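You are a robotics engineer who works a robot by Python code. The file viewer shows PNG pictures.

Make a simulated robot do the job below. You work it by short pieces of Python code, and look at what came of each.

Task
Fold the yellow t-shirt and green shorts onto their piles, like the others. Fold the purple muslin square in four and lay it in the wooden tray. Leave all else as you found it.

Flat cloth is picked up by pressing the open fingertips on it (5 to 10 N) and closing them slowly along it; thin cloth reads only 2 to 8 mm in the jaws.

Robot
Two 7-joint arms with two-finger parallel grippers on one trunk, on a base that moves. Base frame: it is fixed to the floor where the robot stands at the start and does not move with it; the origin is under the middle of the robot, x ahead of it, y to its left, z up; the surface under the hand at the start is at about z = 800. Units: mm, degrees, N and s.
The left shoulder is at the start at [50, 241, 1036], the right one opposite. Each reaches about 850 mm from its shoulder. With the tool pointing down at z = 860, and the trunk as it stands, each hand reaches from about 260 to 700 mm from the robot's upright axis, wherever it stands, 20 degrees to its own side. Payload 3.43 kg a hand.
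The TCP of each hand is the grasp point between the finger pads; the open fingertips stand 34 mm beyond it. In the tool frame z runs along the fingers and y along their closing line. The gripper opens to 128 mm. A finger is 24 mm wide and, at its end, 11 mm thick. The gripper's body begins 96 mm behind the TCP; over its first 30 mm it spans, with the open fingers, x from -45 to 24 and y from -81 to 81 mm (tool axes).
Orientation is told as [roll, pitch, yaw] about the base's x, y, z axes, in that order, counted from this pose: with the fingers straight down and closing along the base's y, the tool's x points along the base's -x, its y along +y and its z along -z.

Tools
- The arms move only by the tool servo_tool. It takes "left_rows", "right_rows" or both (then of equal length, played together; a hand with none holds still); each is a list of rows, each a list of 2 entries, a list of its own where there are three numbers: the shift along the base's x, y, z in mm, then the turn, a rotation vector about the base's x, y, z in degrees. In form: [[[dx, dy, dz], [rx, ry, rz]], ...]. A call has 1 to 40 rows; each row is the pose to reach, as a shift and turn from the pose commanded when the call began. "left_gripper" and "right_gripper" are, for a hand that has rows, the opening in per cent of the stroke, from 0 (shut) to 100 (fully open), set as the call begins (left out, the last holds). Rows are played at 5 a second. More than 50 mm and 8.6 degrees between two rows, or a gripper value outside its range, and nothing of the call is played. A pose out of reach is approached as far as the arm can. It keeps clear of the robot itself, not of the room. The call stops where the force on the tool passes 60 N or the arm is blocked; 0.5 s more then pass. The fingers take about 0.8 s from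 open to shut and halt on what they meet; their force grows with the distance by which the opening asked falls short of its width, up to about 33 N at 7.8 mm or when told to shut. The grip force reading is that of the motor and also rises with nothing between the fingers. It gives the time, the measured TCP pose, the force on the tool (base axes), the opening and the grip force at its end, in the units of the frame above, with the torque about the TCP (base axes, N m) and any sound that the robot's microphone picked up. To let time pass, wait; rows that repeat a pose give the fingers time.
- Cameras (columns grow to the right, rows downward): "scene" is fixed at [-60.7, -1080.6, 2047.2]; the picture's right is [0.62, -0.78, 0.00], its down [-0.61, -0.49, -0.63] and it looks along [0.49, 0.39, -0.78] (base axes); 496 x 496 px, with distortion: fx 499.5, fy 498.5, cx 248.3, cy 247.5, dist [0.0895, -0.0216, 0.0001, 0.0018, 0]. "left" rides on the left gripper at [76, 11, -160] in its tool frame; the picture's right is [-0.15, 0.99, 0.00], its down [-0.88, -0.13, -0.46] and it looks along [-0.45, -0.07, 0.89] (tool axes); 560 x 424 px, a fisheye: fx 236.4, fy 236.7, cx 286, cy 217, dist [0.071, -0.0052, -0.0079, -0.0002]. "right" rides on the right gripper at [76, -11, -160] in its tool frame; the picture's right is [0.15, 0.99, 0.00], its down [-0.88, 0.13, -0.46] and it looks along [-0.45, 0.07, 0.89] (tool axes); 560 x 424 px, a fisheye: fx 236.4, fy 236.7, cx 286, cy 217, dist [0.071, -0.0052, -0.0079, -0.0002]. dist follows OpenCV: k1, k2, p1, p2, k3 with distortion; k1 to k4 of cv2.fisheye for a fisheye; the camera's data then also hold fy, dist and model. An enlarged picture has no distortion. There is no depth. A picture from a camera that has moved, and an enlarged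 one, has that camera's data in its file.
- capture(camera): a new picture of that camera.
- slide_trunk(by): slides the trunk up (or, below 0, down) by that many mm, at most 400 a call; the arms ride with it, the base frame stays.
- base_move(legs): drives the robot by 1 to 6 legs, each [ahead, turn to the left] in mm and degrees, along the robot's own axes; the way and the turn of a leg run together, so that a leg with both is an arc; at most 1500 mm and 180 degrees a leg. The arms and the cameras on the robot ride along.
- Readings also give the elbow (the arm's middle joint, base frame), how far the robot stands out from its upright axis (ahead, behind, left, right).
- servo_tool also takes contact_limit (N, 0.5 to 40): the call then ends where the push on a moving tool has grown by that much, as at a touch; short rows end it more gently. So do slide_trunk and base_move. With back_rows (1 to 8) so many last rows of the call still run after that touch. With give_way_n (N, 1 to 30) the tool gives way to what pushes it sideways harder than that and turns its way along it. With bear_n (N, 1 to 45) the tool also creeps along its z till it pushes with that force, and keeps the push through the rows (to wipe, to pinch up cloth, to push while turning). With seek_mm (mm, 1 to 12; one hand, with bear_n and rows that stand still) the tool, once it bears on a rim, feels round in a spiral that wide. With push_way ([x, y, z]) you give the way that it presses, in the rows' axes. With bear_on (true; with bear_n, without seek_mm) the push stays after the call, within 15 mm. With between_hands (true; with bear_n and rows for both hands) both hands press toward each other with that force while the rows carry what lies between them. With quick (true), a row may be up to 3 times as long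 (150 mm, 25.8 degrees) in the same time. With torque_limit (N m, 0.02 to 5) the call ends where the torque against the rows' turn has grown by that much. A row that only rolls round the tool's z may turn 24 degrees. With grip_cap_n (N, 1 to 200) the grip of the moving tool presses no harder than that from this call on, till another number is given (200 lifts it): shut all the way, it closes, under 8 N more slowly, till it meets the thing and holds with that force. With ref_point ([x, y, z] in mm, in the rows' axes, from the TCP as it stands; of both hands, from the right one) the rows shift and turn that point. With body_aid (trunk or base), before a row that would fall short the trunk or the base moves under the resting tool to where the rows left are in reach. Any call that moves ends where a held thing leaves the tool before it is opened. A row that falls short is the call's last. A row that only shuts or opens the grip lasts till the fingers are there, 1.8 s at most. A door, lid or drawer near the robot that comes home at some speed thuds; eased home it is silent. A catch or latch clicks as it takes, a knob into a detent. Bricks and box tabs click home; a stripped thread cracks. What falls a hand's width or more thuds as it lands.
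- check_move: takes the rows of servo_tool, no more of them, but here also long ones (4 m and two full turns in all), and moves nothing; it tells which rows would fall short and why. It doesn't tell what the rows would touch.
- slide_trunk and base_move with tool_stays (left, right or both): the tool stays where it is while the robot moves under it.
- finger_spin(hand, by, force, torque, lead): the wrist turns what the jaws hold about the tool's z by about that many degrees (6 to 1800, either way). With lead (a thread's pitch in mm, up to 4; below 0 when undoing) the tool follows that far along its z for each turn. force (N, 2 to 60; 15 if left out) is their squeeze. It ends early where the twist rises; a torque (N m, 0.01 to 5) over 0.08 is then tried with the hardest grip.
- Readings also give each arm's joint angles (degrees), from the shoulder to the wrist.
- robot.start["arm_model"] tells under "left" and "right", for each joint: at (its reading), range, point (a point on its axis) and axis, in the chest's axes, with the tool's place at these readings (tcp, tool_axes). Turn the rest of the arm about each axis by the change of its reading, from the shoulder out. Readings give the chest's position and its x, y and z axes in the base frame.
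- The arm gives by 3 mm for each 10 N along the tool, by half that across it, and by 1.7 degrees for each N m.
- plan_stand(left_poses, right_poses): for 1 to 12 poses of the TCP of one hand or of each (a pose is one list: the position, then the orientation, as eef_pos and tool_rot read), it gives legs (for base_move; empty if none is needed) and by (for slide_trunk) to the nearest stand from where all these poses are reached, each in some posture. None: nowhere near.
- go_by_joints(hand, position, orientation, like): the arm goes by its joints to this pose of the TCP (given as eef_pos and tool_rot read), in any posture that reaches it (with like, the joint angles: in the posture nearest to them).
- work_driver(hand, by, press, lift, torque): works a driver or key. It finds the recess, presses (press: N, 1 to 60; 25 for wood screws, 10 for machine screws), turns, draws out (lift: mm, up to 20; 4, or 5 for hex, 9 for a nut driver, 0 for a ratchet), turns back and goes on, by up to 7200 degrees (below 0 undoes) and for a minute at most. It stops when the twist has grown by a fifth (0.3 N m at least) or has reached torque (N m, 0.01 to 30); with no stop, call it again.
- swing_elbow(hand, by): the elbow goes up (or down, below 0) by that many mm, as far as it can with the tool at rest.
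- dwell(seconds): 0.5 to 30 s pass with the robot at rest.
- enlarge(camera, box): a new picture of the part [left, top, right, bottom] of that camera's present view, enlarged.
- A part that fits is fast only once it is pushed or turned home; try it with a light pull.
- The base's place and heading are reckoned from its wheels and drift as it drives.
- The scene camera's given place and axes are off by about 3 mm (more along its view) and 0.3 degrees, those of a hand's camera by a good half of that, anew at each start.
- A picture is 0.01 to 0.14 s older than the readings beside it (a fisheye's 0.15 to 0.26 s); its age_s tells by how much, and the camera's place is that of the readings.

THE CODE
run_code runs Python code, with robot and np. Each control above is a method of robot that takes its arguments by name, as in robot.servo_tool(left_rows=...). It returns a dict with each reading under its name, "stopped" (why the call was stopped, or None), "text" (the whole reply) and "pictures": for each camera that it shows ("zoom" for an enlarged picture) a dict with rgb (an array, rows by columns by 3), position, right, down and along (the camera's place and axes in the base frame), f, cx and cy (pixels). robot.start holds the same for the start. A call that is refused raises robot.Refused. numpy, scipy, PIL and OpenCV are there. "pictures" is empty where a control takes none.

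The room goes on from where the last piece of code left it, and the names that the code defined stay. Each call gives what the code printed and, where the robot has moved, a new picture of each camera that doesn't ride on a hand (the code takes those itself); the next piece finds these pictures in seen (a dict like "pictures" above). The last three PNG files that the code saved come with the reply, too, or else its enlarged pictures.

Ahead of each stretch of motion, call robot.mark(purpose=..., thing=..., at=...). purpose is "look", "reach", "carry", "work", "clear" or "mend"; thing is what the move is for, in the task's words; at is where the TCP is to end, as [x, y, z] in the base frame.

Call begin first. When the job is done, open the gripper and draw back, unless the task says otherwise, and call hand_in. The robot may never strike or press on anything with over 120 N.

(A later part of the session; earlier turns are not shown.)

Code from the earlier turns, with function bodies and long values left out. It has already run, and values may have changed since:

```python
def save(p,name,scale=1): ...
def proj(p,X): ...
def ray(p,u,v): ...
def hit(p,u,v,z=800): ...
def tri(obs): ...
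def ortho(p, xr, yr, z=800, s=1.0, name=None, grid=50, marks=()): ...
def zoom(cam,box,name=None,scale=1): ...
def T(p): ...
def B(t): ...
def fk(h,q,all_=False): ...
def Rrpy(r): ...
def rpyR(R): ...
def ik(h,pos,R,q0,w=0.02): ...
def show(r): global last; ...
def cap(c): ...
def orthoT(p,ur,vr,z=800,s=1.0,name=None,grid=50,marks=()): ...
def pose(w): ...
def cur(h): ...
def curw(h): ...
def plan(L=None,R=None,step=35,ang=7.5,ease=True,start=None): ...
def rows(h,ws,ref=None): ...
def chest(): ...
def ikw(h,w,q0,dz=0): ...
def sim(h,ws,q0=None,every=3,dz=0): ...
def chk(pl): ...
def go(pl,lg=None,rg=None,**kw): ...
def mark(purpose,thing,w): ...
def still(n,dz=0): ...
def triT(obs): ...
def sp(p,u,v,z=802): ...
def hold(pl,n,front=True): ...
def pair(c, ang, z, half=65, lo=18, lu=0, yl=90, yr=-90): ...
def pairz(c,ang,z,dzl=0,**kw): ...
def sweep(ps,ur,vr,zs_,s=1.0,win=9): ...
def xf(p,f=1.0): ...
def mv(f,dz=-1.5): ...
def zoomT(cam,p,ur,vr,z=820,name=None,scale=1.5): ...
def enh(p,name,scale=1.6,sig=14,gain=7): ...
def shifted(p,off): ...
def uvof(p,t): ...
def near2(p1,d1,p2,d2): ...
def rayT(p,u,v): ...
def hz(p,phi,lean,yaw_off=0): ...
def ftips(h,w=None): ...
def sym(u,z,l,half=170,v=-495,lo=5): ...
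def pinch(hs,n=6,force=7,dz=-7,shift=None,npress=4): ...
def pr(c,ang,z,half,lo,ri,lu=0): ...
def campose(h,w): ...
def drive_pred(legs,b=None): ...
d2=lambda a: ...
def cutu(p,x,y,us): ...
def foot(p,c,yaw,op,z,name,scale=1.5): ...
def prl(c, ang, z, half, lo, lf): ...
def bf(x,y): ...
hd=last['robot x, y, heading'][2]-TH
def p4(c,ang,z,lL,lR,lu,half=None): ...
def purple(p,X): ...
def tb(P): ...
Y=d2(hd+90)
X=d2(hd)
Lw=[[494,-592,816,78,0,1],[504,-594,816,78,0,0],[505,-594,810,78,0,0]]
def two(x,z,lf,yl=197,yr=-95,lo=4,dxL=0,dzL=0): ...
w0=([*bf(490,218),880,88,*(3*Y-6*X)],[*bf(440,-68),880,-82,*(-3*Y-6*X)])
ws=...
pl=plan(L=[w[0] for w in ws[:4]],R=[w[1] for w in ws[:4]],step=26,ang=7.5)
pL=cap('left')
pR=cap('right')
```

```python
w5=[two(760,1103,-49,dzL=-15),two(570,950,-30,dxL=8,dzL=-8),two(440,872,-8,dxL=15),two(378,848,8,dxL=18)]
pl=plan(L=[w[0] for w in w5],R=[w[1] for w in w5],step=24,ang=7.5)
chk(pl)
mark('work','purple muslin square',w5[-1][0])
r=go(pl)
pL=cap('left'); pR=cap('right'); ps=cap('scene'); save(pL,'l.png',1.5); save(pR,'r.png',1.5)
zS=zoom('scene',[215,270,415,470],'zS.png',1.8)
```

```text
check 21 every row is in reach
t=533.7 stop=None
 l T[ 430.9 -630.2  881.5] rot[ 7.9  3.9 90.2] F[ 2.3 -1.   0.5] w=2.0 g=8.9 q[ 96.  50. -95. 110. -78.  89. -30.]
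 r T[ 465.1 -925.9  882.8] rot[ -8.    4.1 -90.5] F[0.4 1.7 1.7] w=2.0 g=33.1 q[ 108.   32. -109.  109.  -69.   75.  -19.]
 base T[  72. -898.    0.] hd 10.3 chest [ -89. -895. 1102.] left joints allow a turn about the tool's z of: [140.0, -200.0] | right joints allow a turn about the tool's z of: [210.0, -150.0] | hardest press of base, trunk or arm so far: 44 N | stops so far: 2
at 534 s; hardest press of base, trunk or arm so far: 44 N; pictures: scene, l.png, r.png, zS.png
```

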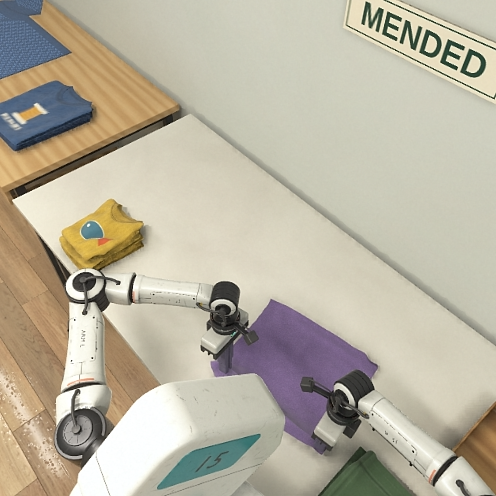

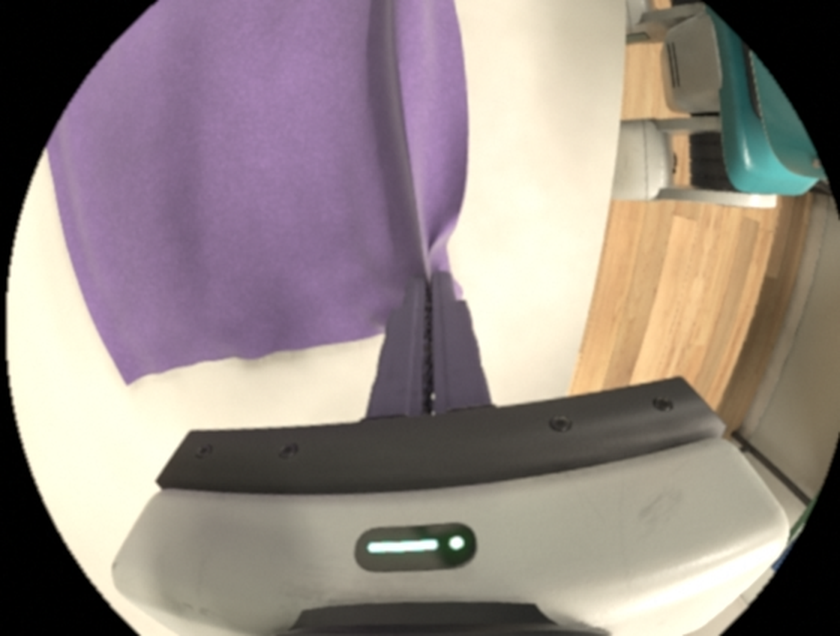

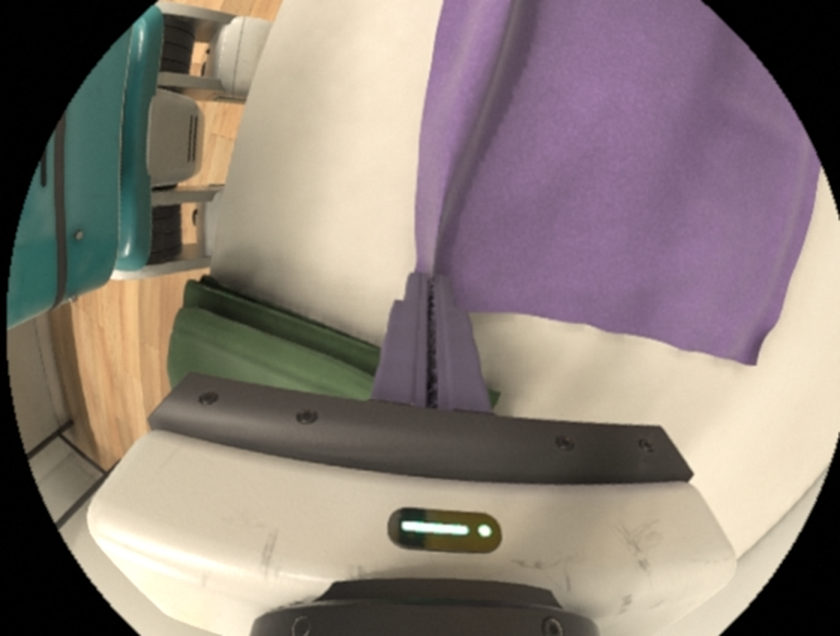

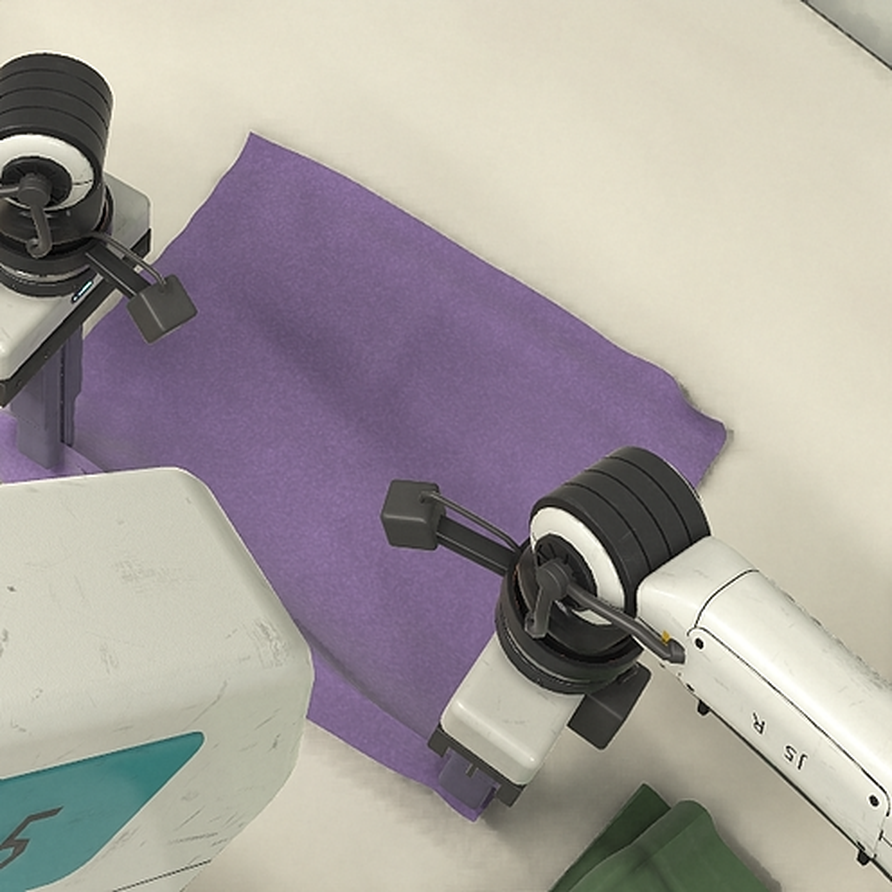

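```python
w6=[two(368,812,8,dxL=18,lo=2)]
mark('work','purple muslin square',w6[-1][0])
r=go(plan(L=[w[0] for w in w6],R=[w[1] for w in w6],step=14))
w7=[two(366,845,8,dxL=18),two(420,905,4,200,-100,dxL=10),two(500,925,0,200,-100)]
pl=hold(plan(L=[w[0] for w in w7],R=[w[1] for w in w7],step=26),3)
mark('clear','purple muslin square',w7[-1][0])
r=go(pl,50,50)
pL=cap('left'); pR=cap('right'); ps=cap('scene')
orthoT(pL,(340,820),(-1020,-520),z=801,s=1.9,name='oL.png',grid=25)
orthoT(pR,(340,820),(-1020,-520),z=801,s=1.9,name='oR.png',grid=25)
zS=zoom('scene',[200,275,405,480],'zS.png',1.8)
```

```text
t=535.1 stop=None
 l T[ 420.8 -633.4  845.9] rot[ 7.9  2.2 90.1] F[0.7 0.8 1.2] w=2.0 g=9.1 q[ 92.  49. -98. 112. -83.  86. -28.]
 r T[ 455.8 -926.5  844.8] rot[ -8.    2.1 -90.2] F[0.1 1.6 1.2] w=2.0 g=32.8 q[ 106.   30. -113.  110.  -73.   71.  -16.]
 base T[  72. -898.    0.] hd 10.3 chest [ -88. -895. 1104.] left joints allow a turn about the tool's z of: [140.0, -200.0] | right joints allow a turn about the tool's z of: [210.0, -160.0] | hardest press of base, trunk or arm so far: 44 N | stops so far: 2
t=538.7 stop=None
 l T[ 527.8 -609.8  958.2] rot[ 0.4  4.  90.1] F[ 0.5  1.  -0.7] w=49.9 g=0.1 q[102.  41. -91.  90. -78.  94. -40.]
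 r T[ 582.2 -909.4  958.8] rot[  0.1   3.9 -89.6] F[ 0.4 -0.3  1. ] w=50.3 g=0.0 q[ 112.   26. -105.   86.  -68.   83.  -34.]
 base T[  72. -898.    0.] hd 10.3 chest [ -89. -895. 1103.] left joints allow a turn about the tool's z of: [130.0, -210.0] | right joints allow a turn about the tool's z of: [220.0, -140.0] | hardest press of base, trunk or arm so far: 44 N | stops so far: 2
at 539 s; hardest press of base, trunk or arm so far: 44 N; pictures: scene, oL.png, oR.png, zS.png
```

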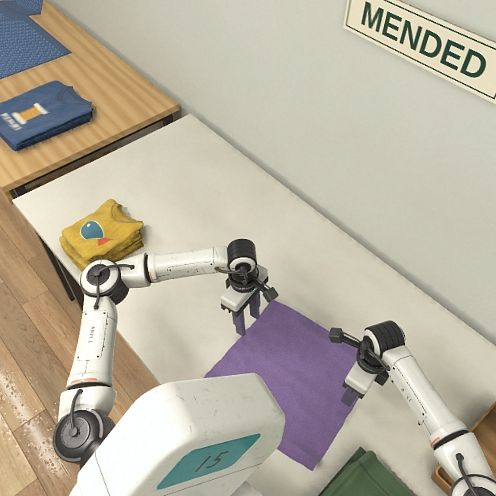

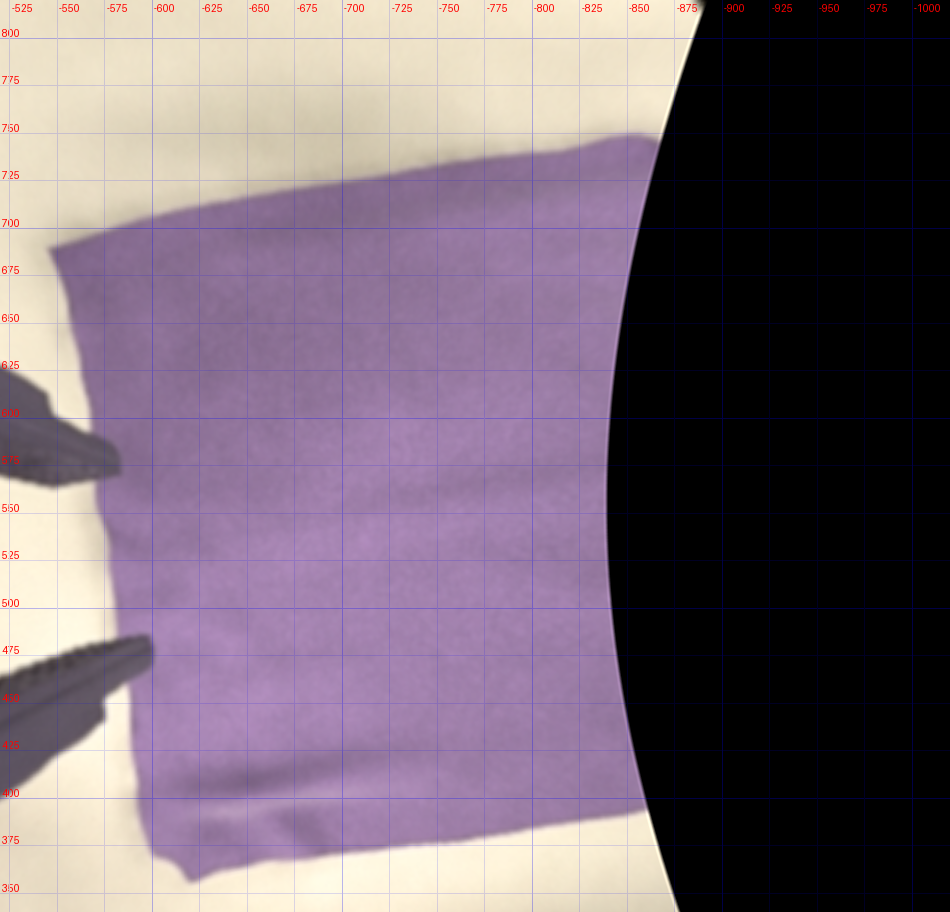

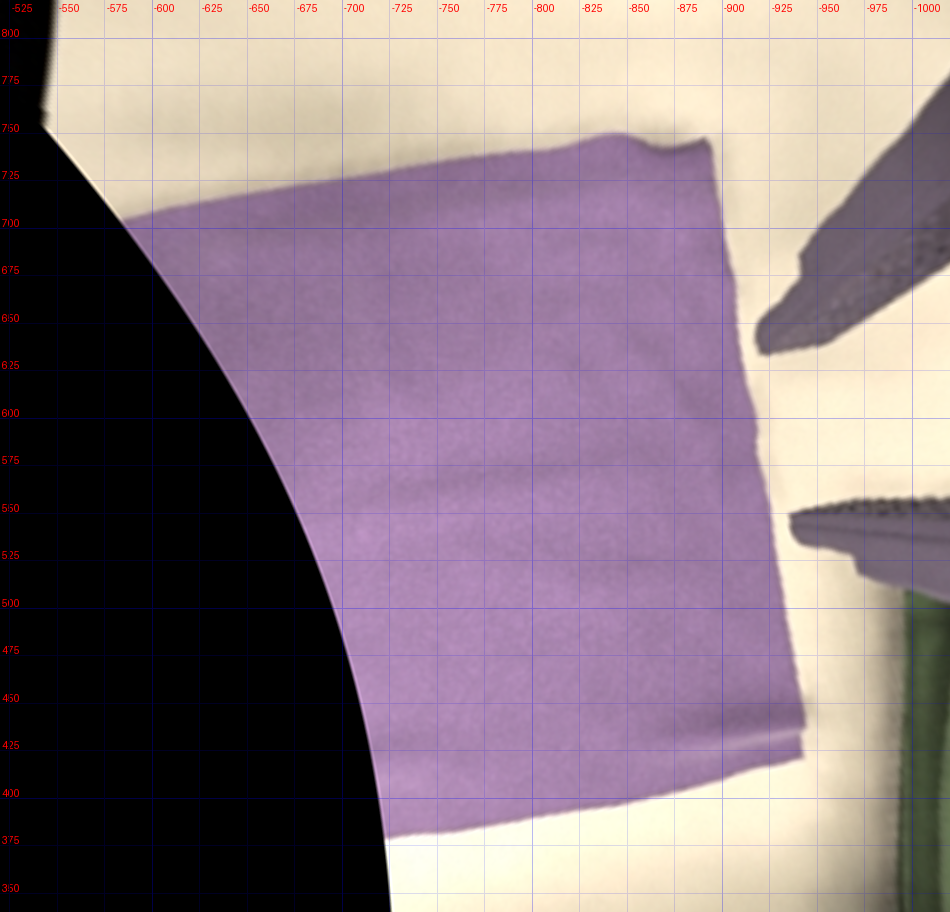

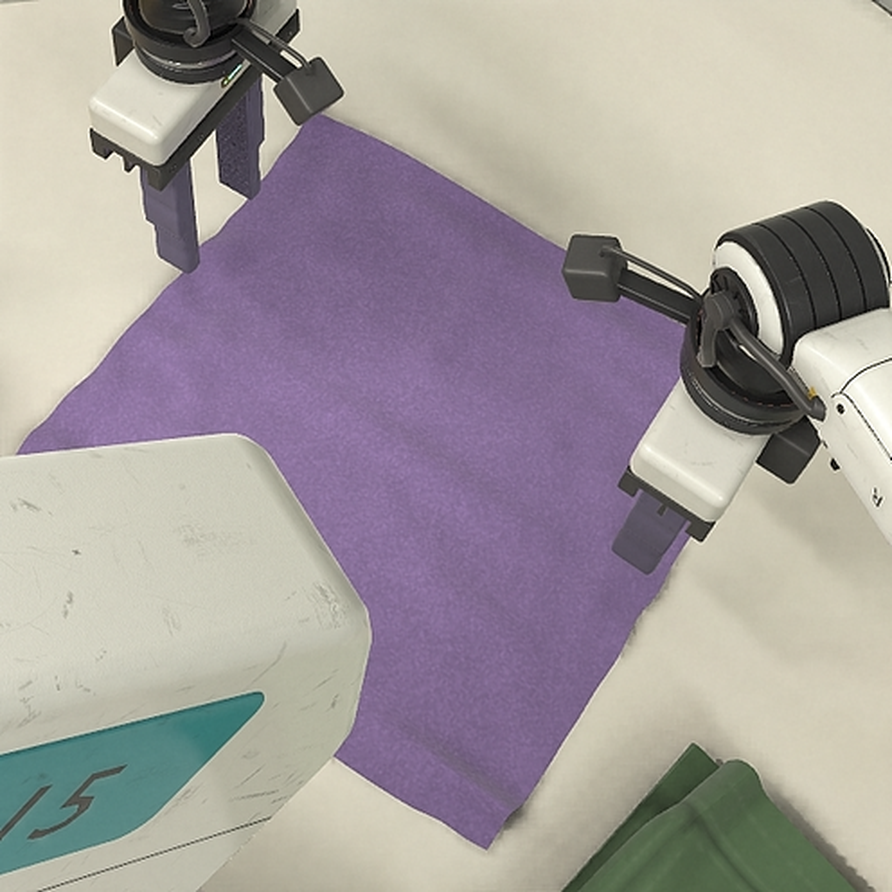

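```python
c1=np.array([552.3,-749.]); H=149
wa=[prl(c1,100,850,H,2,0),prl(c1,100,812,H,1,0)]
mark('reach','purple muslin square',wa[-1][0])
r=go(plan(L=[w[0] for w in wa],R=[w[1] for w in wa]),42,42)
mark('work','purple muslin square',wa[-1][0])
r=pinch(['left','right'],n=6,force=8,dz=-10,npress=4)
pL=cap('left'); pR=cap('right'); ps=cap('scene'); save(pL,'l.png',1.2); save(pR,'r.png',1.2)
zS=zoom('scene',[200,275,405,480],'zS.png',1.6)
```

```text
t=540.2 stop=None
 l T[ 526.6 -601.6  846.2] rot[ 0.  1. 90.] F[1.2 0.4 0.8] w=42.1 g=0.1 q[ 92.  42. -97.  93. -88.  84. -39.]
 r T[ 578.9 -896.6  845.8] rot[ -0.1   0.9 -90.6] F[0.4 1.1 1.7] w=42.1 g=0.0 q[ 103.   21. -113.   86.  -76.   73.  -29.]
 base T[  72. -898.    0.] hd 10.3 chest [ -88. -895. 1104.] left joints allow a turn about the tool's z of: [130.0, -210.0] | right joints allow a turn about the tool's z of: [210.0, -140.0] | hardest press of base, trunk or arm so far: 44 N | stops so far: 2
t=541.3 stop=None
 l T[ 526.8 -602.1  835.1] rot[ 0.   0.9 90. ] F[0.6 1.9 7.9] w=42.1 g=0.1 q[ 91.  42. -97.  92. -89.  82. -39.]
 r T[ 578.3 -896.3  835.5] rot[  0.    1.  -90.6] F[-1.1 -0.2  6.7] w=42.1 g=0.0 q[ 102.   21. -113.   86.  -76.   72.  -29.]
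 base T[  72. -898.    0.] hd 10.3 chest [ -89. -895. 1104.] left joints allow a turn about the tool's z of: [130.0, -210.0] | right joints allow a turn about the tool's z of: [210.0, -140.0] | hardest press of base, trunk or arm so far: 44 N | stops so far: 2
t=547.6 stop=None
 l T[ 527.  -602.4  835.1] rot[-0.5  0.8 89.7] F[2.2 0.3 9.1] w=2.7 g=3.8 q[ 91.  42. -97.  93. -90.  82. -39.]
 r T[ 577.9 -896.3  835.5] rot[  0.    1.2 -90.8] F[-0.9  0.3  6.5] w=2.7 g=3.8 q[ 102.   21. -113.   86.  -76.   72.  -29.]
 base T[  72. -898.    0.] hd 10.3 chest [ -90. -895. 1104.] left joints allow a turn about the tool's z of: [130.0, -210.0] | right joints allow a turn about the tool's z of: [210.0, -140.0] | hardest press of base, trunk or arm so far: 44 N | stops so far: 2
at 548 s; hardest press of base, trunk or arm so far: 44 N; pictures: scene, l.png, r.png, zS.png
```

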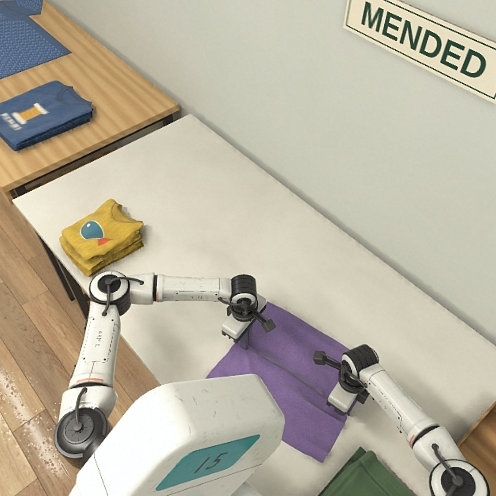

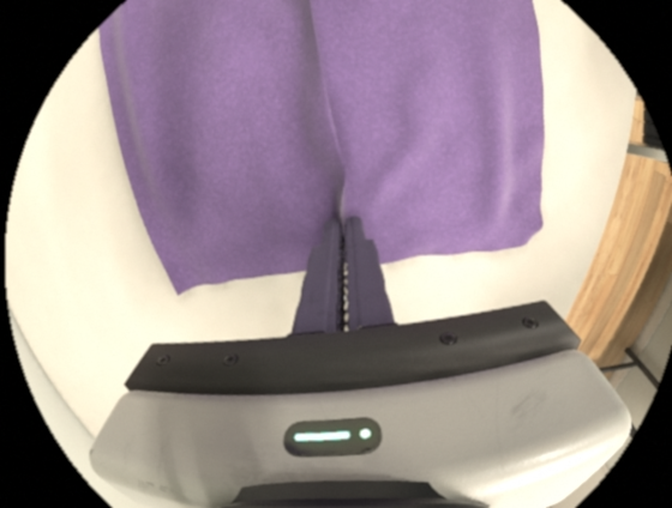

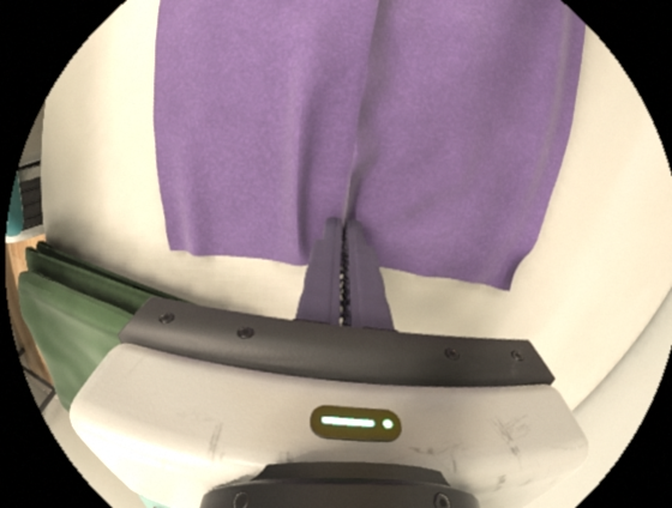

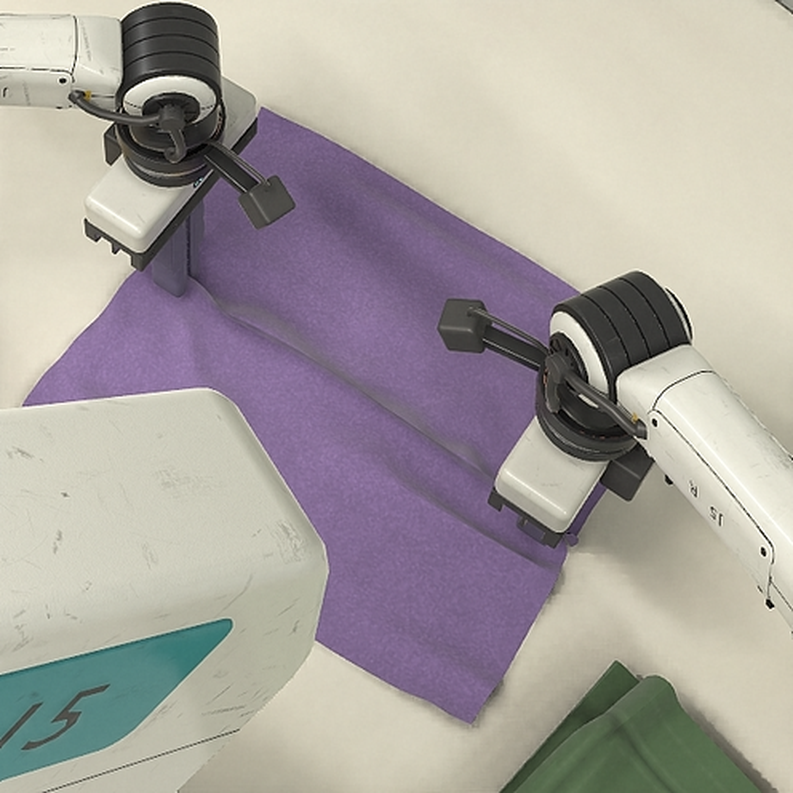

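```python
for nme,p,pts in (('L',pL,[(178,294),(543,228),(200,287),(520,246)]),('R',pR,[(171,249),(510,290),(545,240),(156,150)])):
    print(nme,[tb(T(hit(p,a/1.2,b/1.2,801))) [:2] for a,b in pts])
print(tb(curw('left')[:3]),tb(curw('right')[:3]))
orthoT(pR,(380,780),(-1000,-720),z=801,s=2.4,name='oR.png',grid=25)
orthoT(pL,(330,730),(-780,-500),z=801,s=2.4,name='oL.png',grid=25)
```

```text
L [array([658., 243.]), array([337., 226.]), array([631., 239.]), array([358., 240.])]
R [array([ 359., -118.]), array([ 654., -120.]), array([671., -68.]), array([352., -38.])]
[501. 209. 801.] [498. -88. 802.]
at 548 s; hardest press of base, trunk or arm so far: 44 N; pictures: oR.png, oL.png
```

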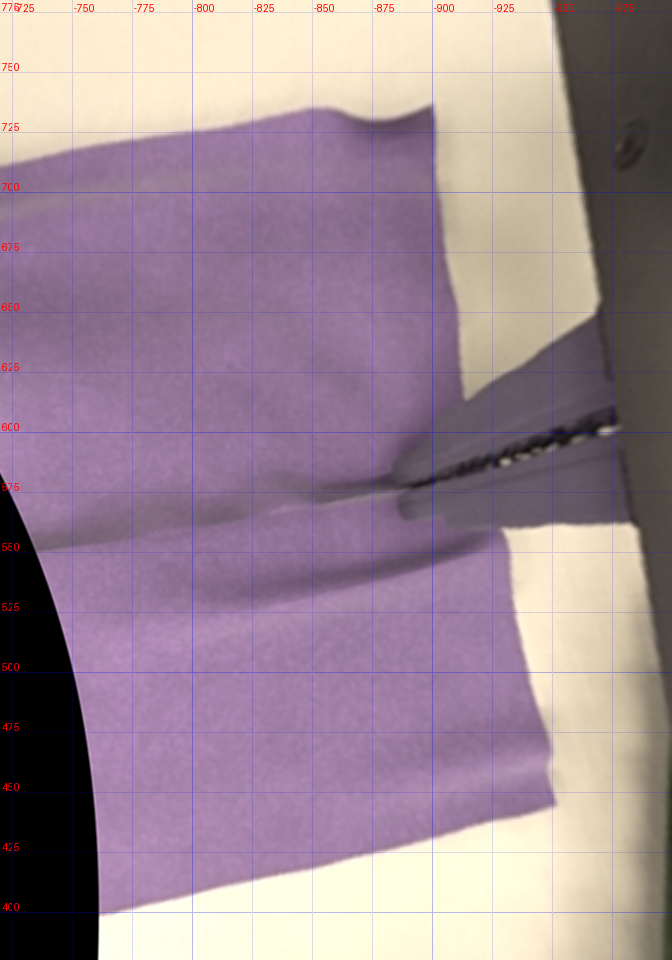

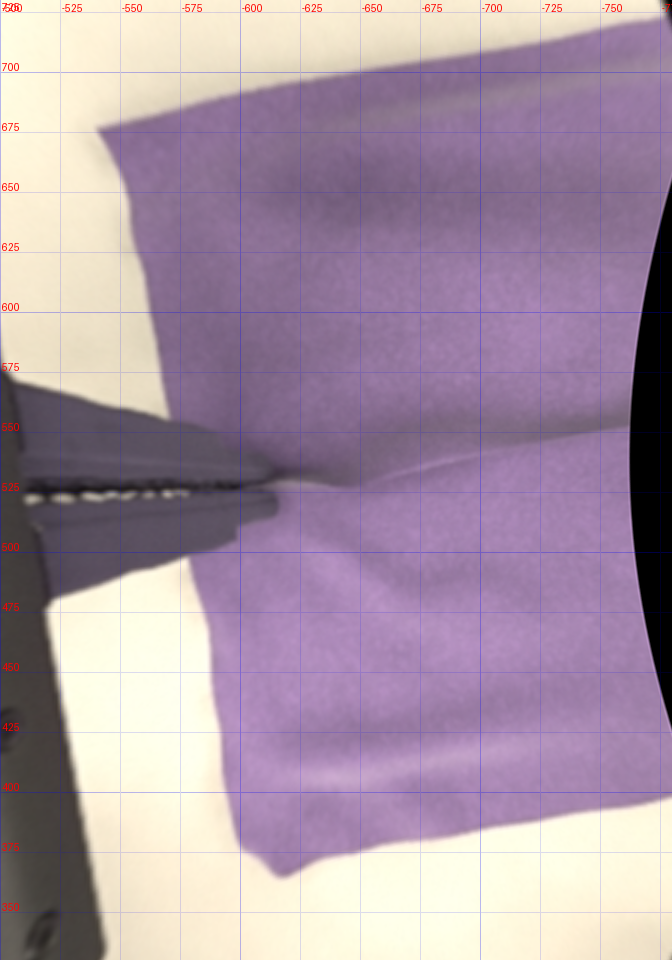

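```python
def tw(x,z,lf,yc=50,lo=3): return prl(bf(x,yc),hd+90,z,H,lo,lf)
wb=[tw(502,880,5,60),tw(545,975,18,55),tw(645,992,32),tw(612,960,32),tw(508,880,26),tw(405,811,16)]
plb=plan(L=[w[0] for w in wb],R=[w[1] for w in wb],step=20)
chk(plb)
mark('work','purple muslin square',wb[-1][0])
r=go(plb,0,0,grip_cap_n=200)
pL=cap('left'); pR=cap('right'); ps=cap('scene'); save(pL,'l.png',1.5); save(pR,'r.png',1.5)
zS=zoom('scene',[210,300,390,480],'zS.png',1.8)
```

```text
check 30 every row is in reach
t=554.1 stop=None
 l T[ 424.6 -628.9  838.9] rot[-15.7   3.2  89.9] F[2.3 1.  0.2] w=2.0 g=33.6 q[  91.   59.  -99.  132. -110.   76.  -13.]
 r T[ 480.3 -926.7  839.5] rot[ 15.6   2.6 -89.4] F[-0.6  1.4  1.6] w=2.0 g=32.9 q[ 110.   31. -119.  126. -103.   64.    7.]
 base T[  72. -898.    0.] hd 10.3 chest [ -88. -895. 1104.] left joints allow a turn about the tool's z of: [160.0, -190.0] | right joints allow a turn about the tool's z of: [170.0, -180.0] | hardest press of base, trunk or arm so far: 44 N | stops so far: 2
at 554 s; hardest press of base, trunk or arm so far: 44 N; pictures: scene, l.png, r.png, zS.png
```

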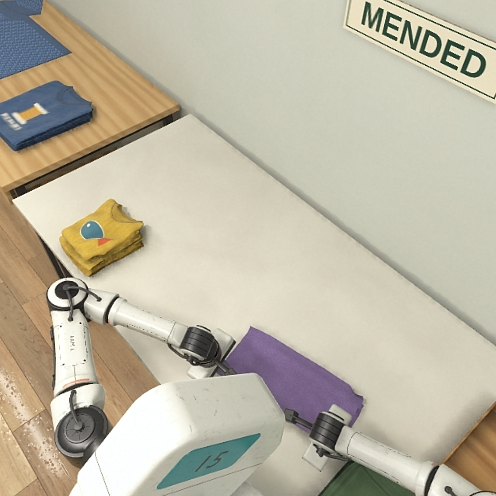

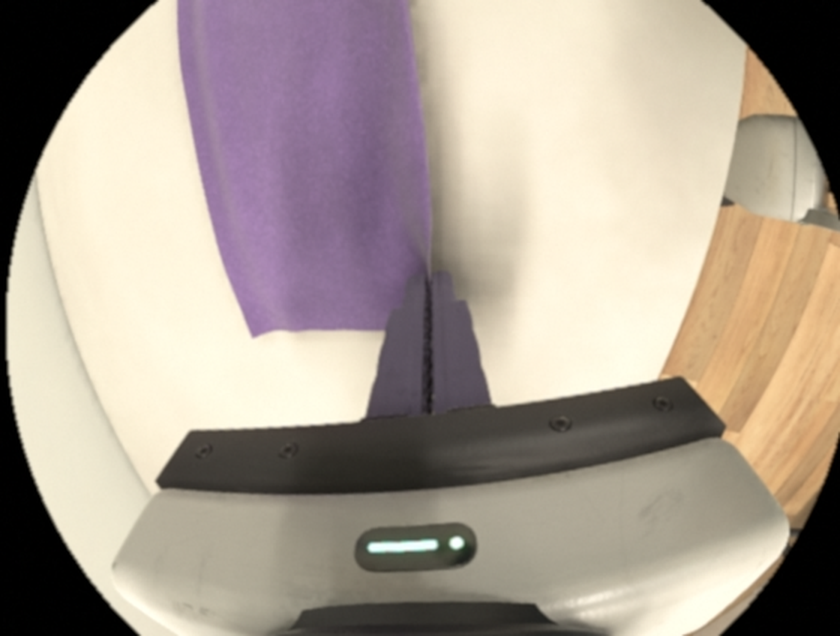

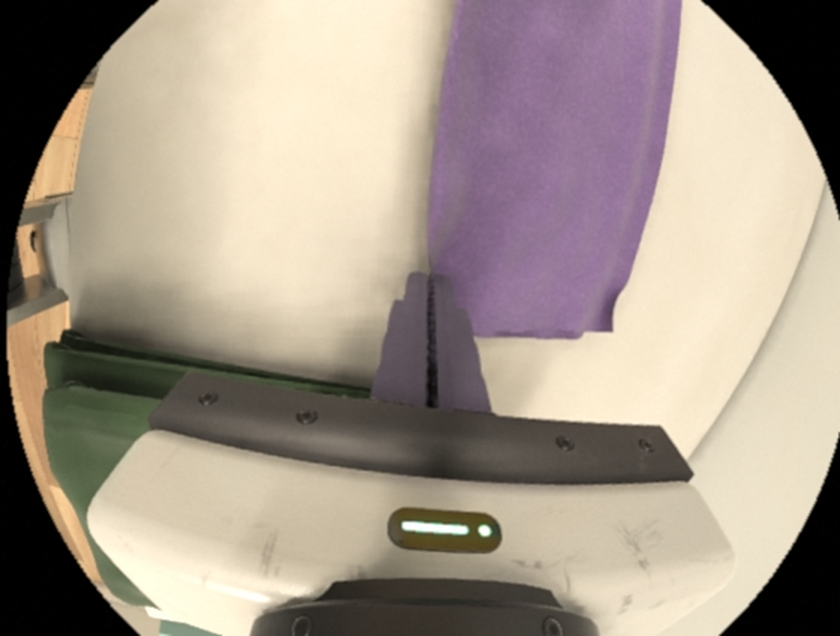

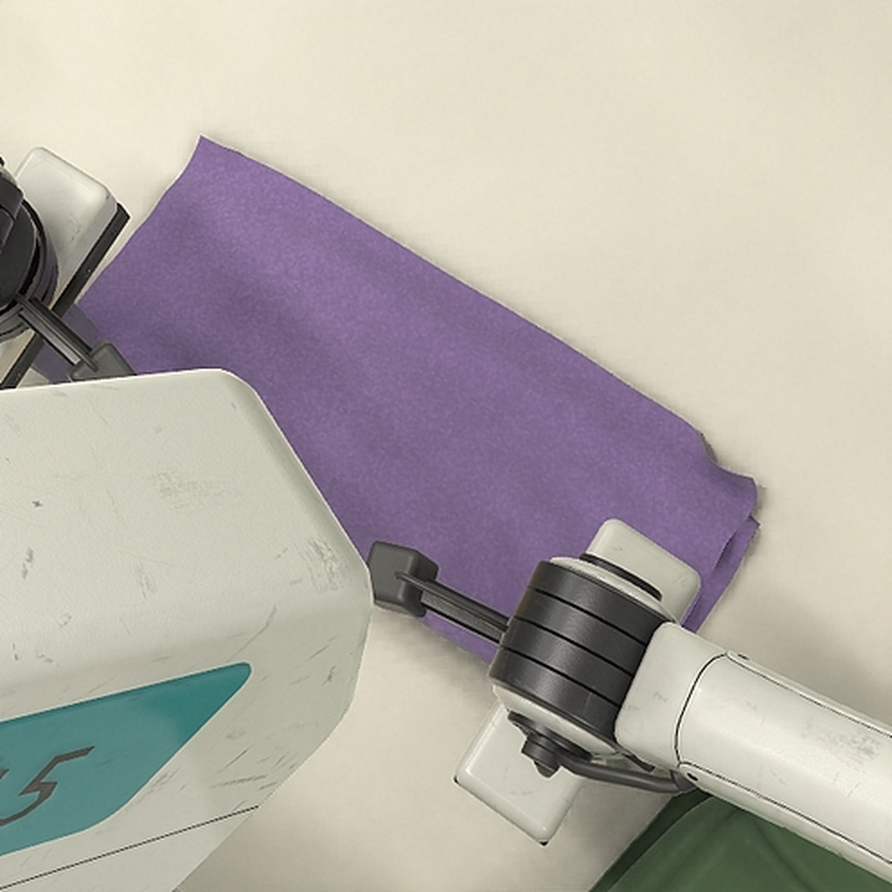

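```python
z1=zoom('scene',[340,378,380,425],'z1.png',1.6)
z2=zoom('right',[350,175,425,245],'z2.png',1.3)
z3=zoom('scene',[228,318,268,358],'z3.png',1.4)
```

```text
at 554 s; hardest press of base, trunk or arm so far: 44 N; pictures: z1.png, z2.png, z3.png
```

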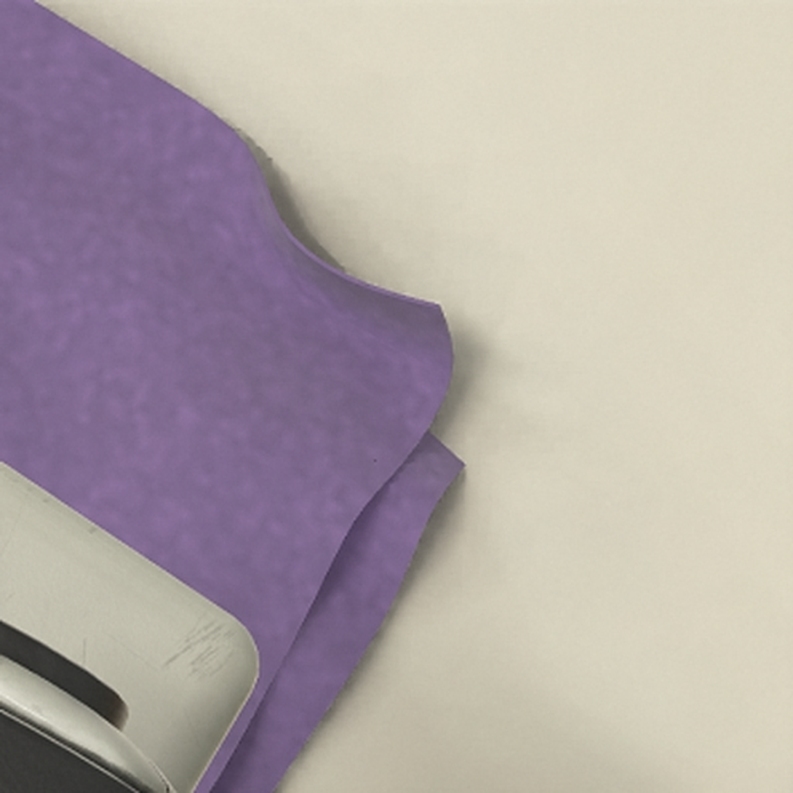

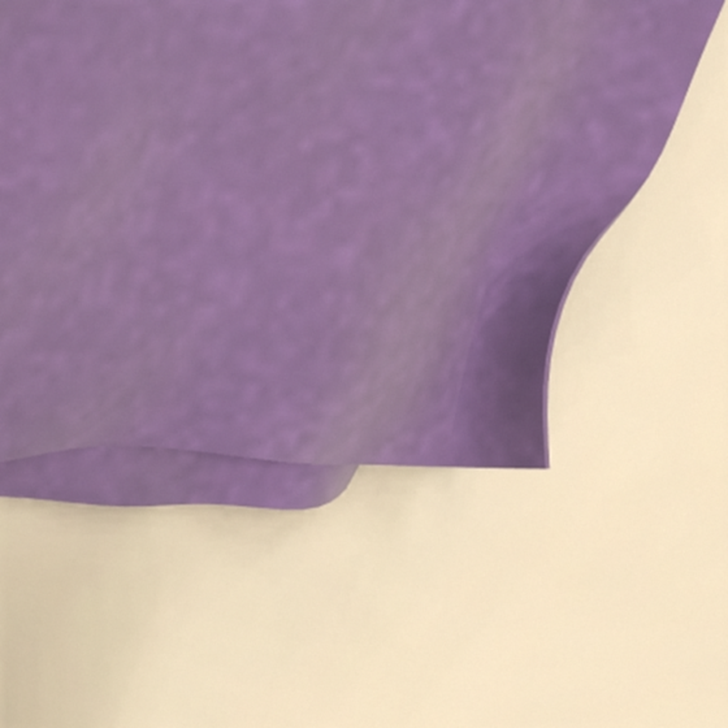

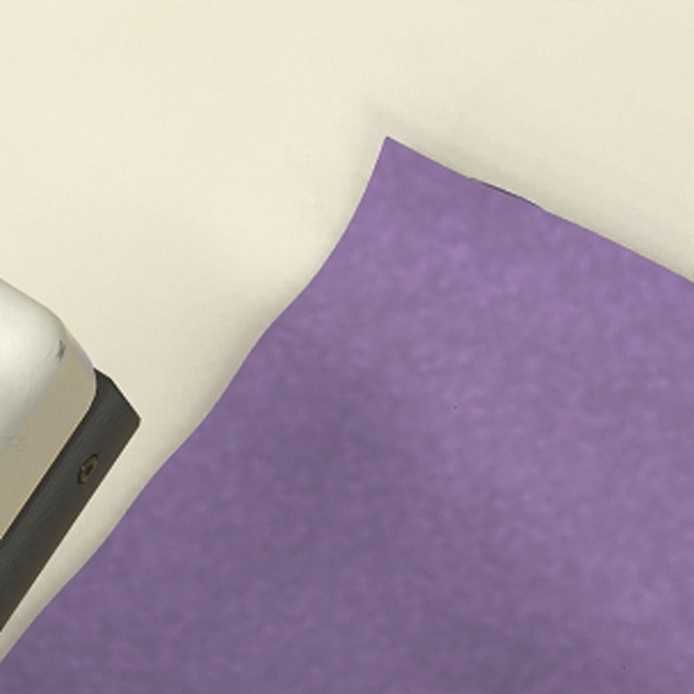

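```python
w0=tw(398,843,15)
Lw=[w0[0],[*bf(470,160),905,60,6,6],[*bf(530,60),900,hd,*(15*X)]]
Rw=[w0[1],[*bf(395,-50),900,-120,*(-14*X-5*Y)],[*bf(400,42),900,hd-180,*(-20*X)]]
pl=hold(plan(L=Lw,R=Rw,step=28,ang=8.3),3)
chk(pl)
mark('reach','purple muslin square',Lw[-1])
r=go(pl,40,40)
pL=cap('left'); pR=cap('right'); ps=cap('scene')
orthoT(pL,(360,680),(-990,-530),z=802,s=2.0,name='oL.png',grid=25)
orthoT(pR,(360,680),(-990,-530),z=802,s=2.0,name='oR.png',grid=25)
zS=zoom('scene',[200,300,380,480],'zS.png',1.8)
```

```text
check 18 every row is in reach
t=558.7 stop=None
 l T[ 591.  -742.8  932.3] rot[-0.1 15.  -0.2] F[0.7 0.4 0.9] w=40.2 g=0.0 q[  96.    4.  -89.   45.  -77.  106. -137.]
 r T[ 446.1 -787.2  931.8] rot[  0.5  20.  179.9] F[-0.5  1.8  2.2] w=40.2 g=0.0 q[ 121.    3. -107.  109.  -84.   72.  104.]
 base T[  72. -898.    0.] hd 10.3 chest [ -88. -895. 1104.] left joints allow a turn about the tool's z of: [30.0, -310.0] | right joints allow a turn about the tool's z of: [70.0, -270.0] | hardest press of base, trunk or arm so far: 44 N | stops so far: 2
at 559 s; hardest press of base, trunk or arm so far: 44 N; pictures: scene, oL.png, oR.png, zS.png
```

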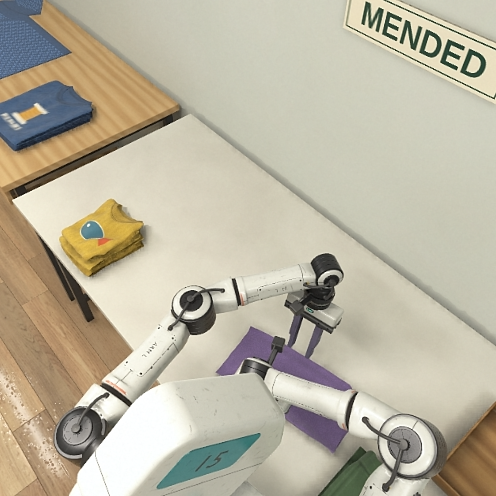

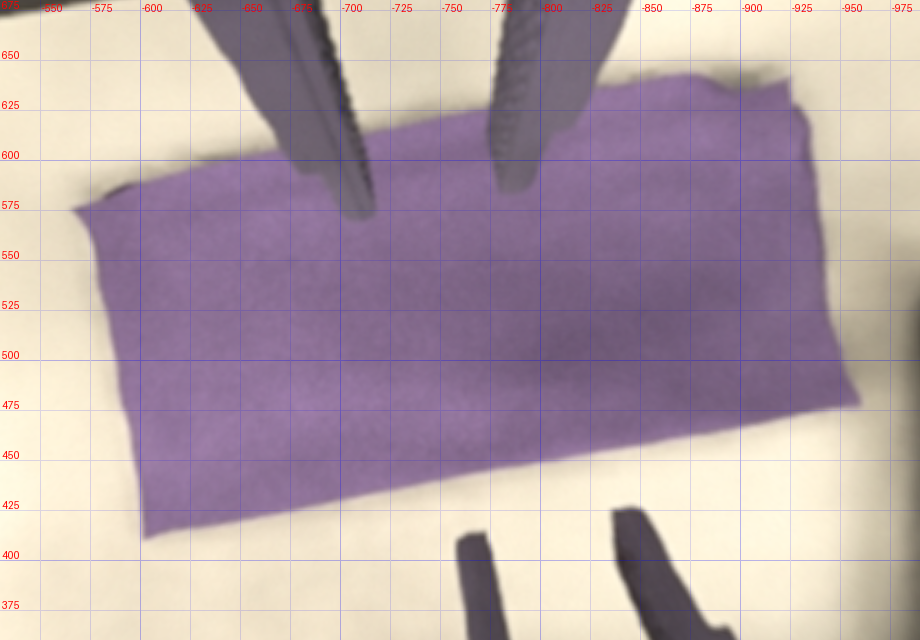

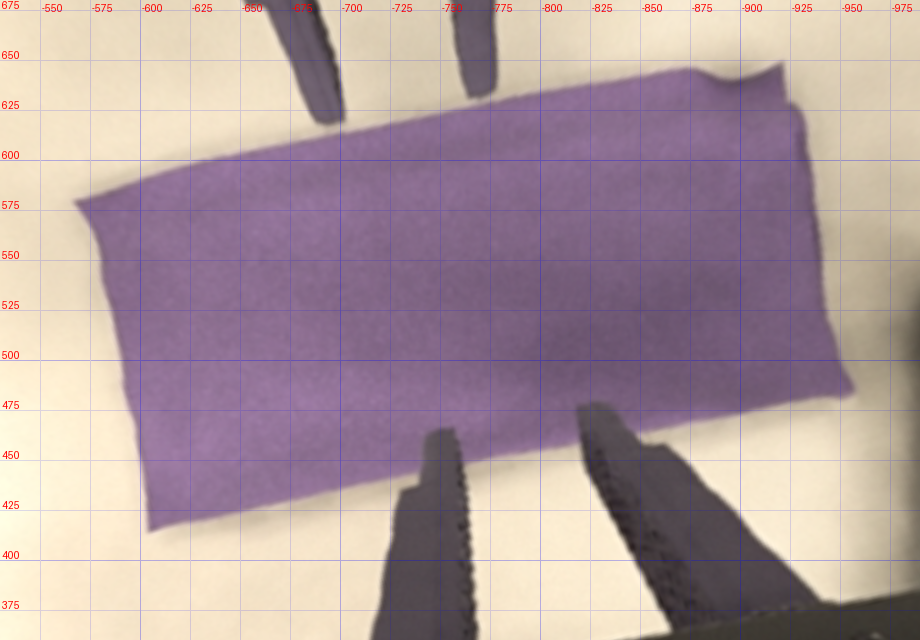

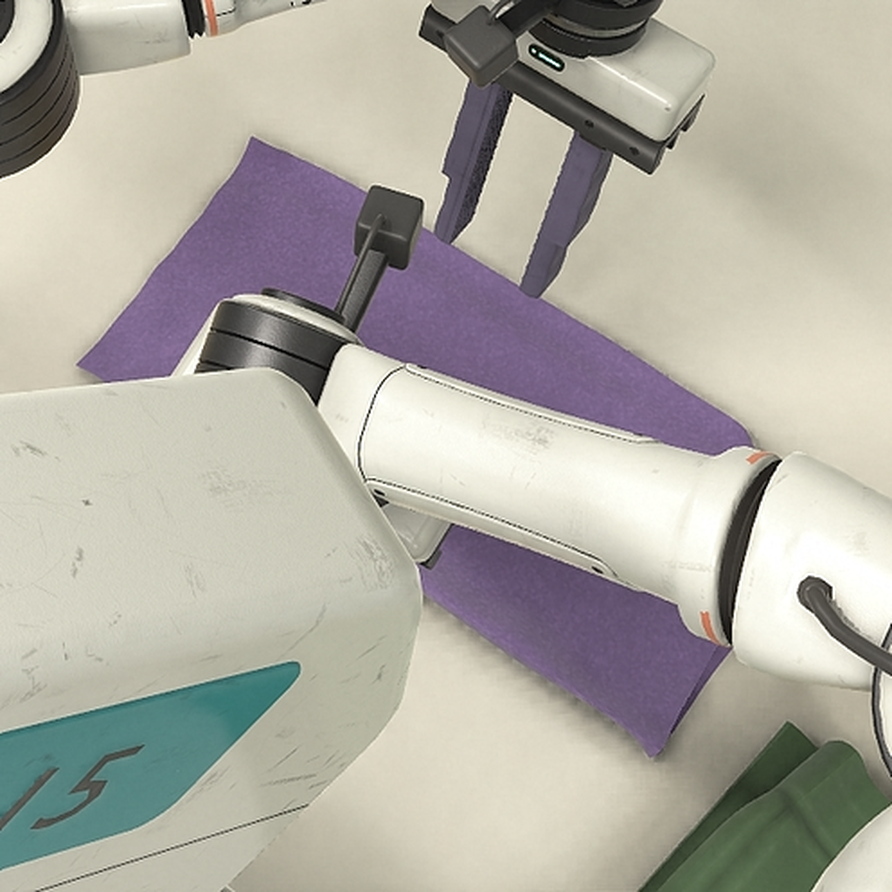

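```python
A4=10.3; dd=d2(A4); pLc=np.array([592.5,-752.6]); pRc=np.array([466.,-775.7])
Lw=[[*pLc,835,A4,*(14*dd)],[*pLc,812,A4,*(14*dd)]]
Rw=[[*pRc,835,A4-180,*(-20*dd)],[*pRc,813,A4-180,*(-19*dd)]]
pl=plan(L=Lw,R=Rw,step=22)
chk(pl)
mark('reach','purple muslin square',Lw[-1])
r=go(pl,52,52)
if not r['stopped']:
    mark('work','purple muslin square',Lw[-1])
    r=pinch(['left','right'],n=7,force=9,dz=-7,npress=4)
pL=cap('left'); pR=cap('right'); ps=cap('scene'); save(pL,'l.png',1.5); save(pR,'r.png',1.5)
zR=zoom('right',[265,0,355,90],'zR.png',1.4)
```

```text
check 6 every row is in reach
t=560.3 stop=None
 l T[ 600.7 -751.7  845.2] rot[ 0.1 14.  -0.1] F[ 2.1 -0.1  1.2] w=51.9 g=0.1 q[  88.    1.  -92.   41.  -81.   98. -140.]
 r T[ 454.7 -777.8  845.4] rot[  -0.3   19.2 -179.9] F[-0.1  0.1  2.3] w=51.9 g=0.1 q[ 112.   -2. -115.  106.  -95.   65.  108.]
 base T[  72. -898.    0.] hd 10.3 chest [ -88. -895. 1104.] left joints allow a turn about the tool's z of: [30.0, -310.0] | right joints allow a turn about the tool's z of: [60.0, -280.0] | hardest press of base, trunk or arm so far: 44 N | stops so far: 2
t=561.4 stop=None
 l T[ 600.3 -751.8  837.2] rot[ 0.  13.7 -0.1] F[2.3 0.9 7.6] w=51.9 g=0.2 q[  87.    1.  -92.   42.  -81.   96. -140.]
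 r T[ 455.5 -777.7  837.5] rot[  -0.2   19.3 -179.9] F[-1.9  1.1  6.3] w=51.9 g=0.0 q[ 111.   -2. -116.  106.  -96.   64.  109.]
 base T[  72. -898.    0.] hd 10.3 chest [ -89. -895. 1105.] left joints allow a turn about the tool's z of: [30.0, -310.0] | right joints allow a turn about the tool's z of: [60.0, -280.0] | hardest press of base, trunk or arm so far: 44 N | stops so far: 2
t=567.7 stop=None
 l T[ 599.4 -752.5  837.2] rot[-0.3 13.4 -0.2] F[2.4 0.7 9. ] w=5.5 g=6.6 q[  87.    2.  -92.   43.  -81.   96. -139.]
 r T[ 456.  -777.1  837.7] rot[  -0.1   19.3 -179.9] F[-2.2  1.2  9.1] w=6.2 g=11.7 q[ 111.   -2. -116.  106.  -96.   64.  109.]
 base T[  72. -898.    0.] hd 10.3 chest [ -90. -895. 1104.] left joints allow a turn about the tool's z of: [30.0, -310.0] | right joints allow a turn about the tool's z of: [60.0, -280.0] | hardest press of base, trunk or arm so far: 44 N | stops so far: 2
at 568 s; hardest press of base, trunk or arm so far: 44 N; pictures: scene, l.png, r.png, zR.png
```

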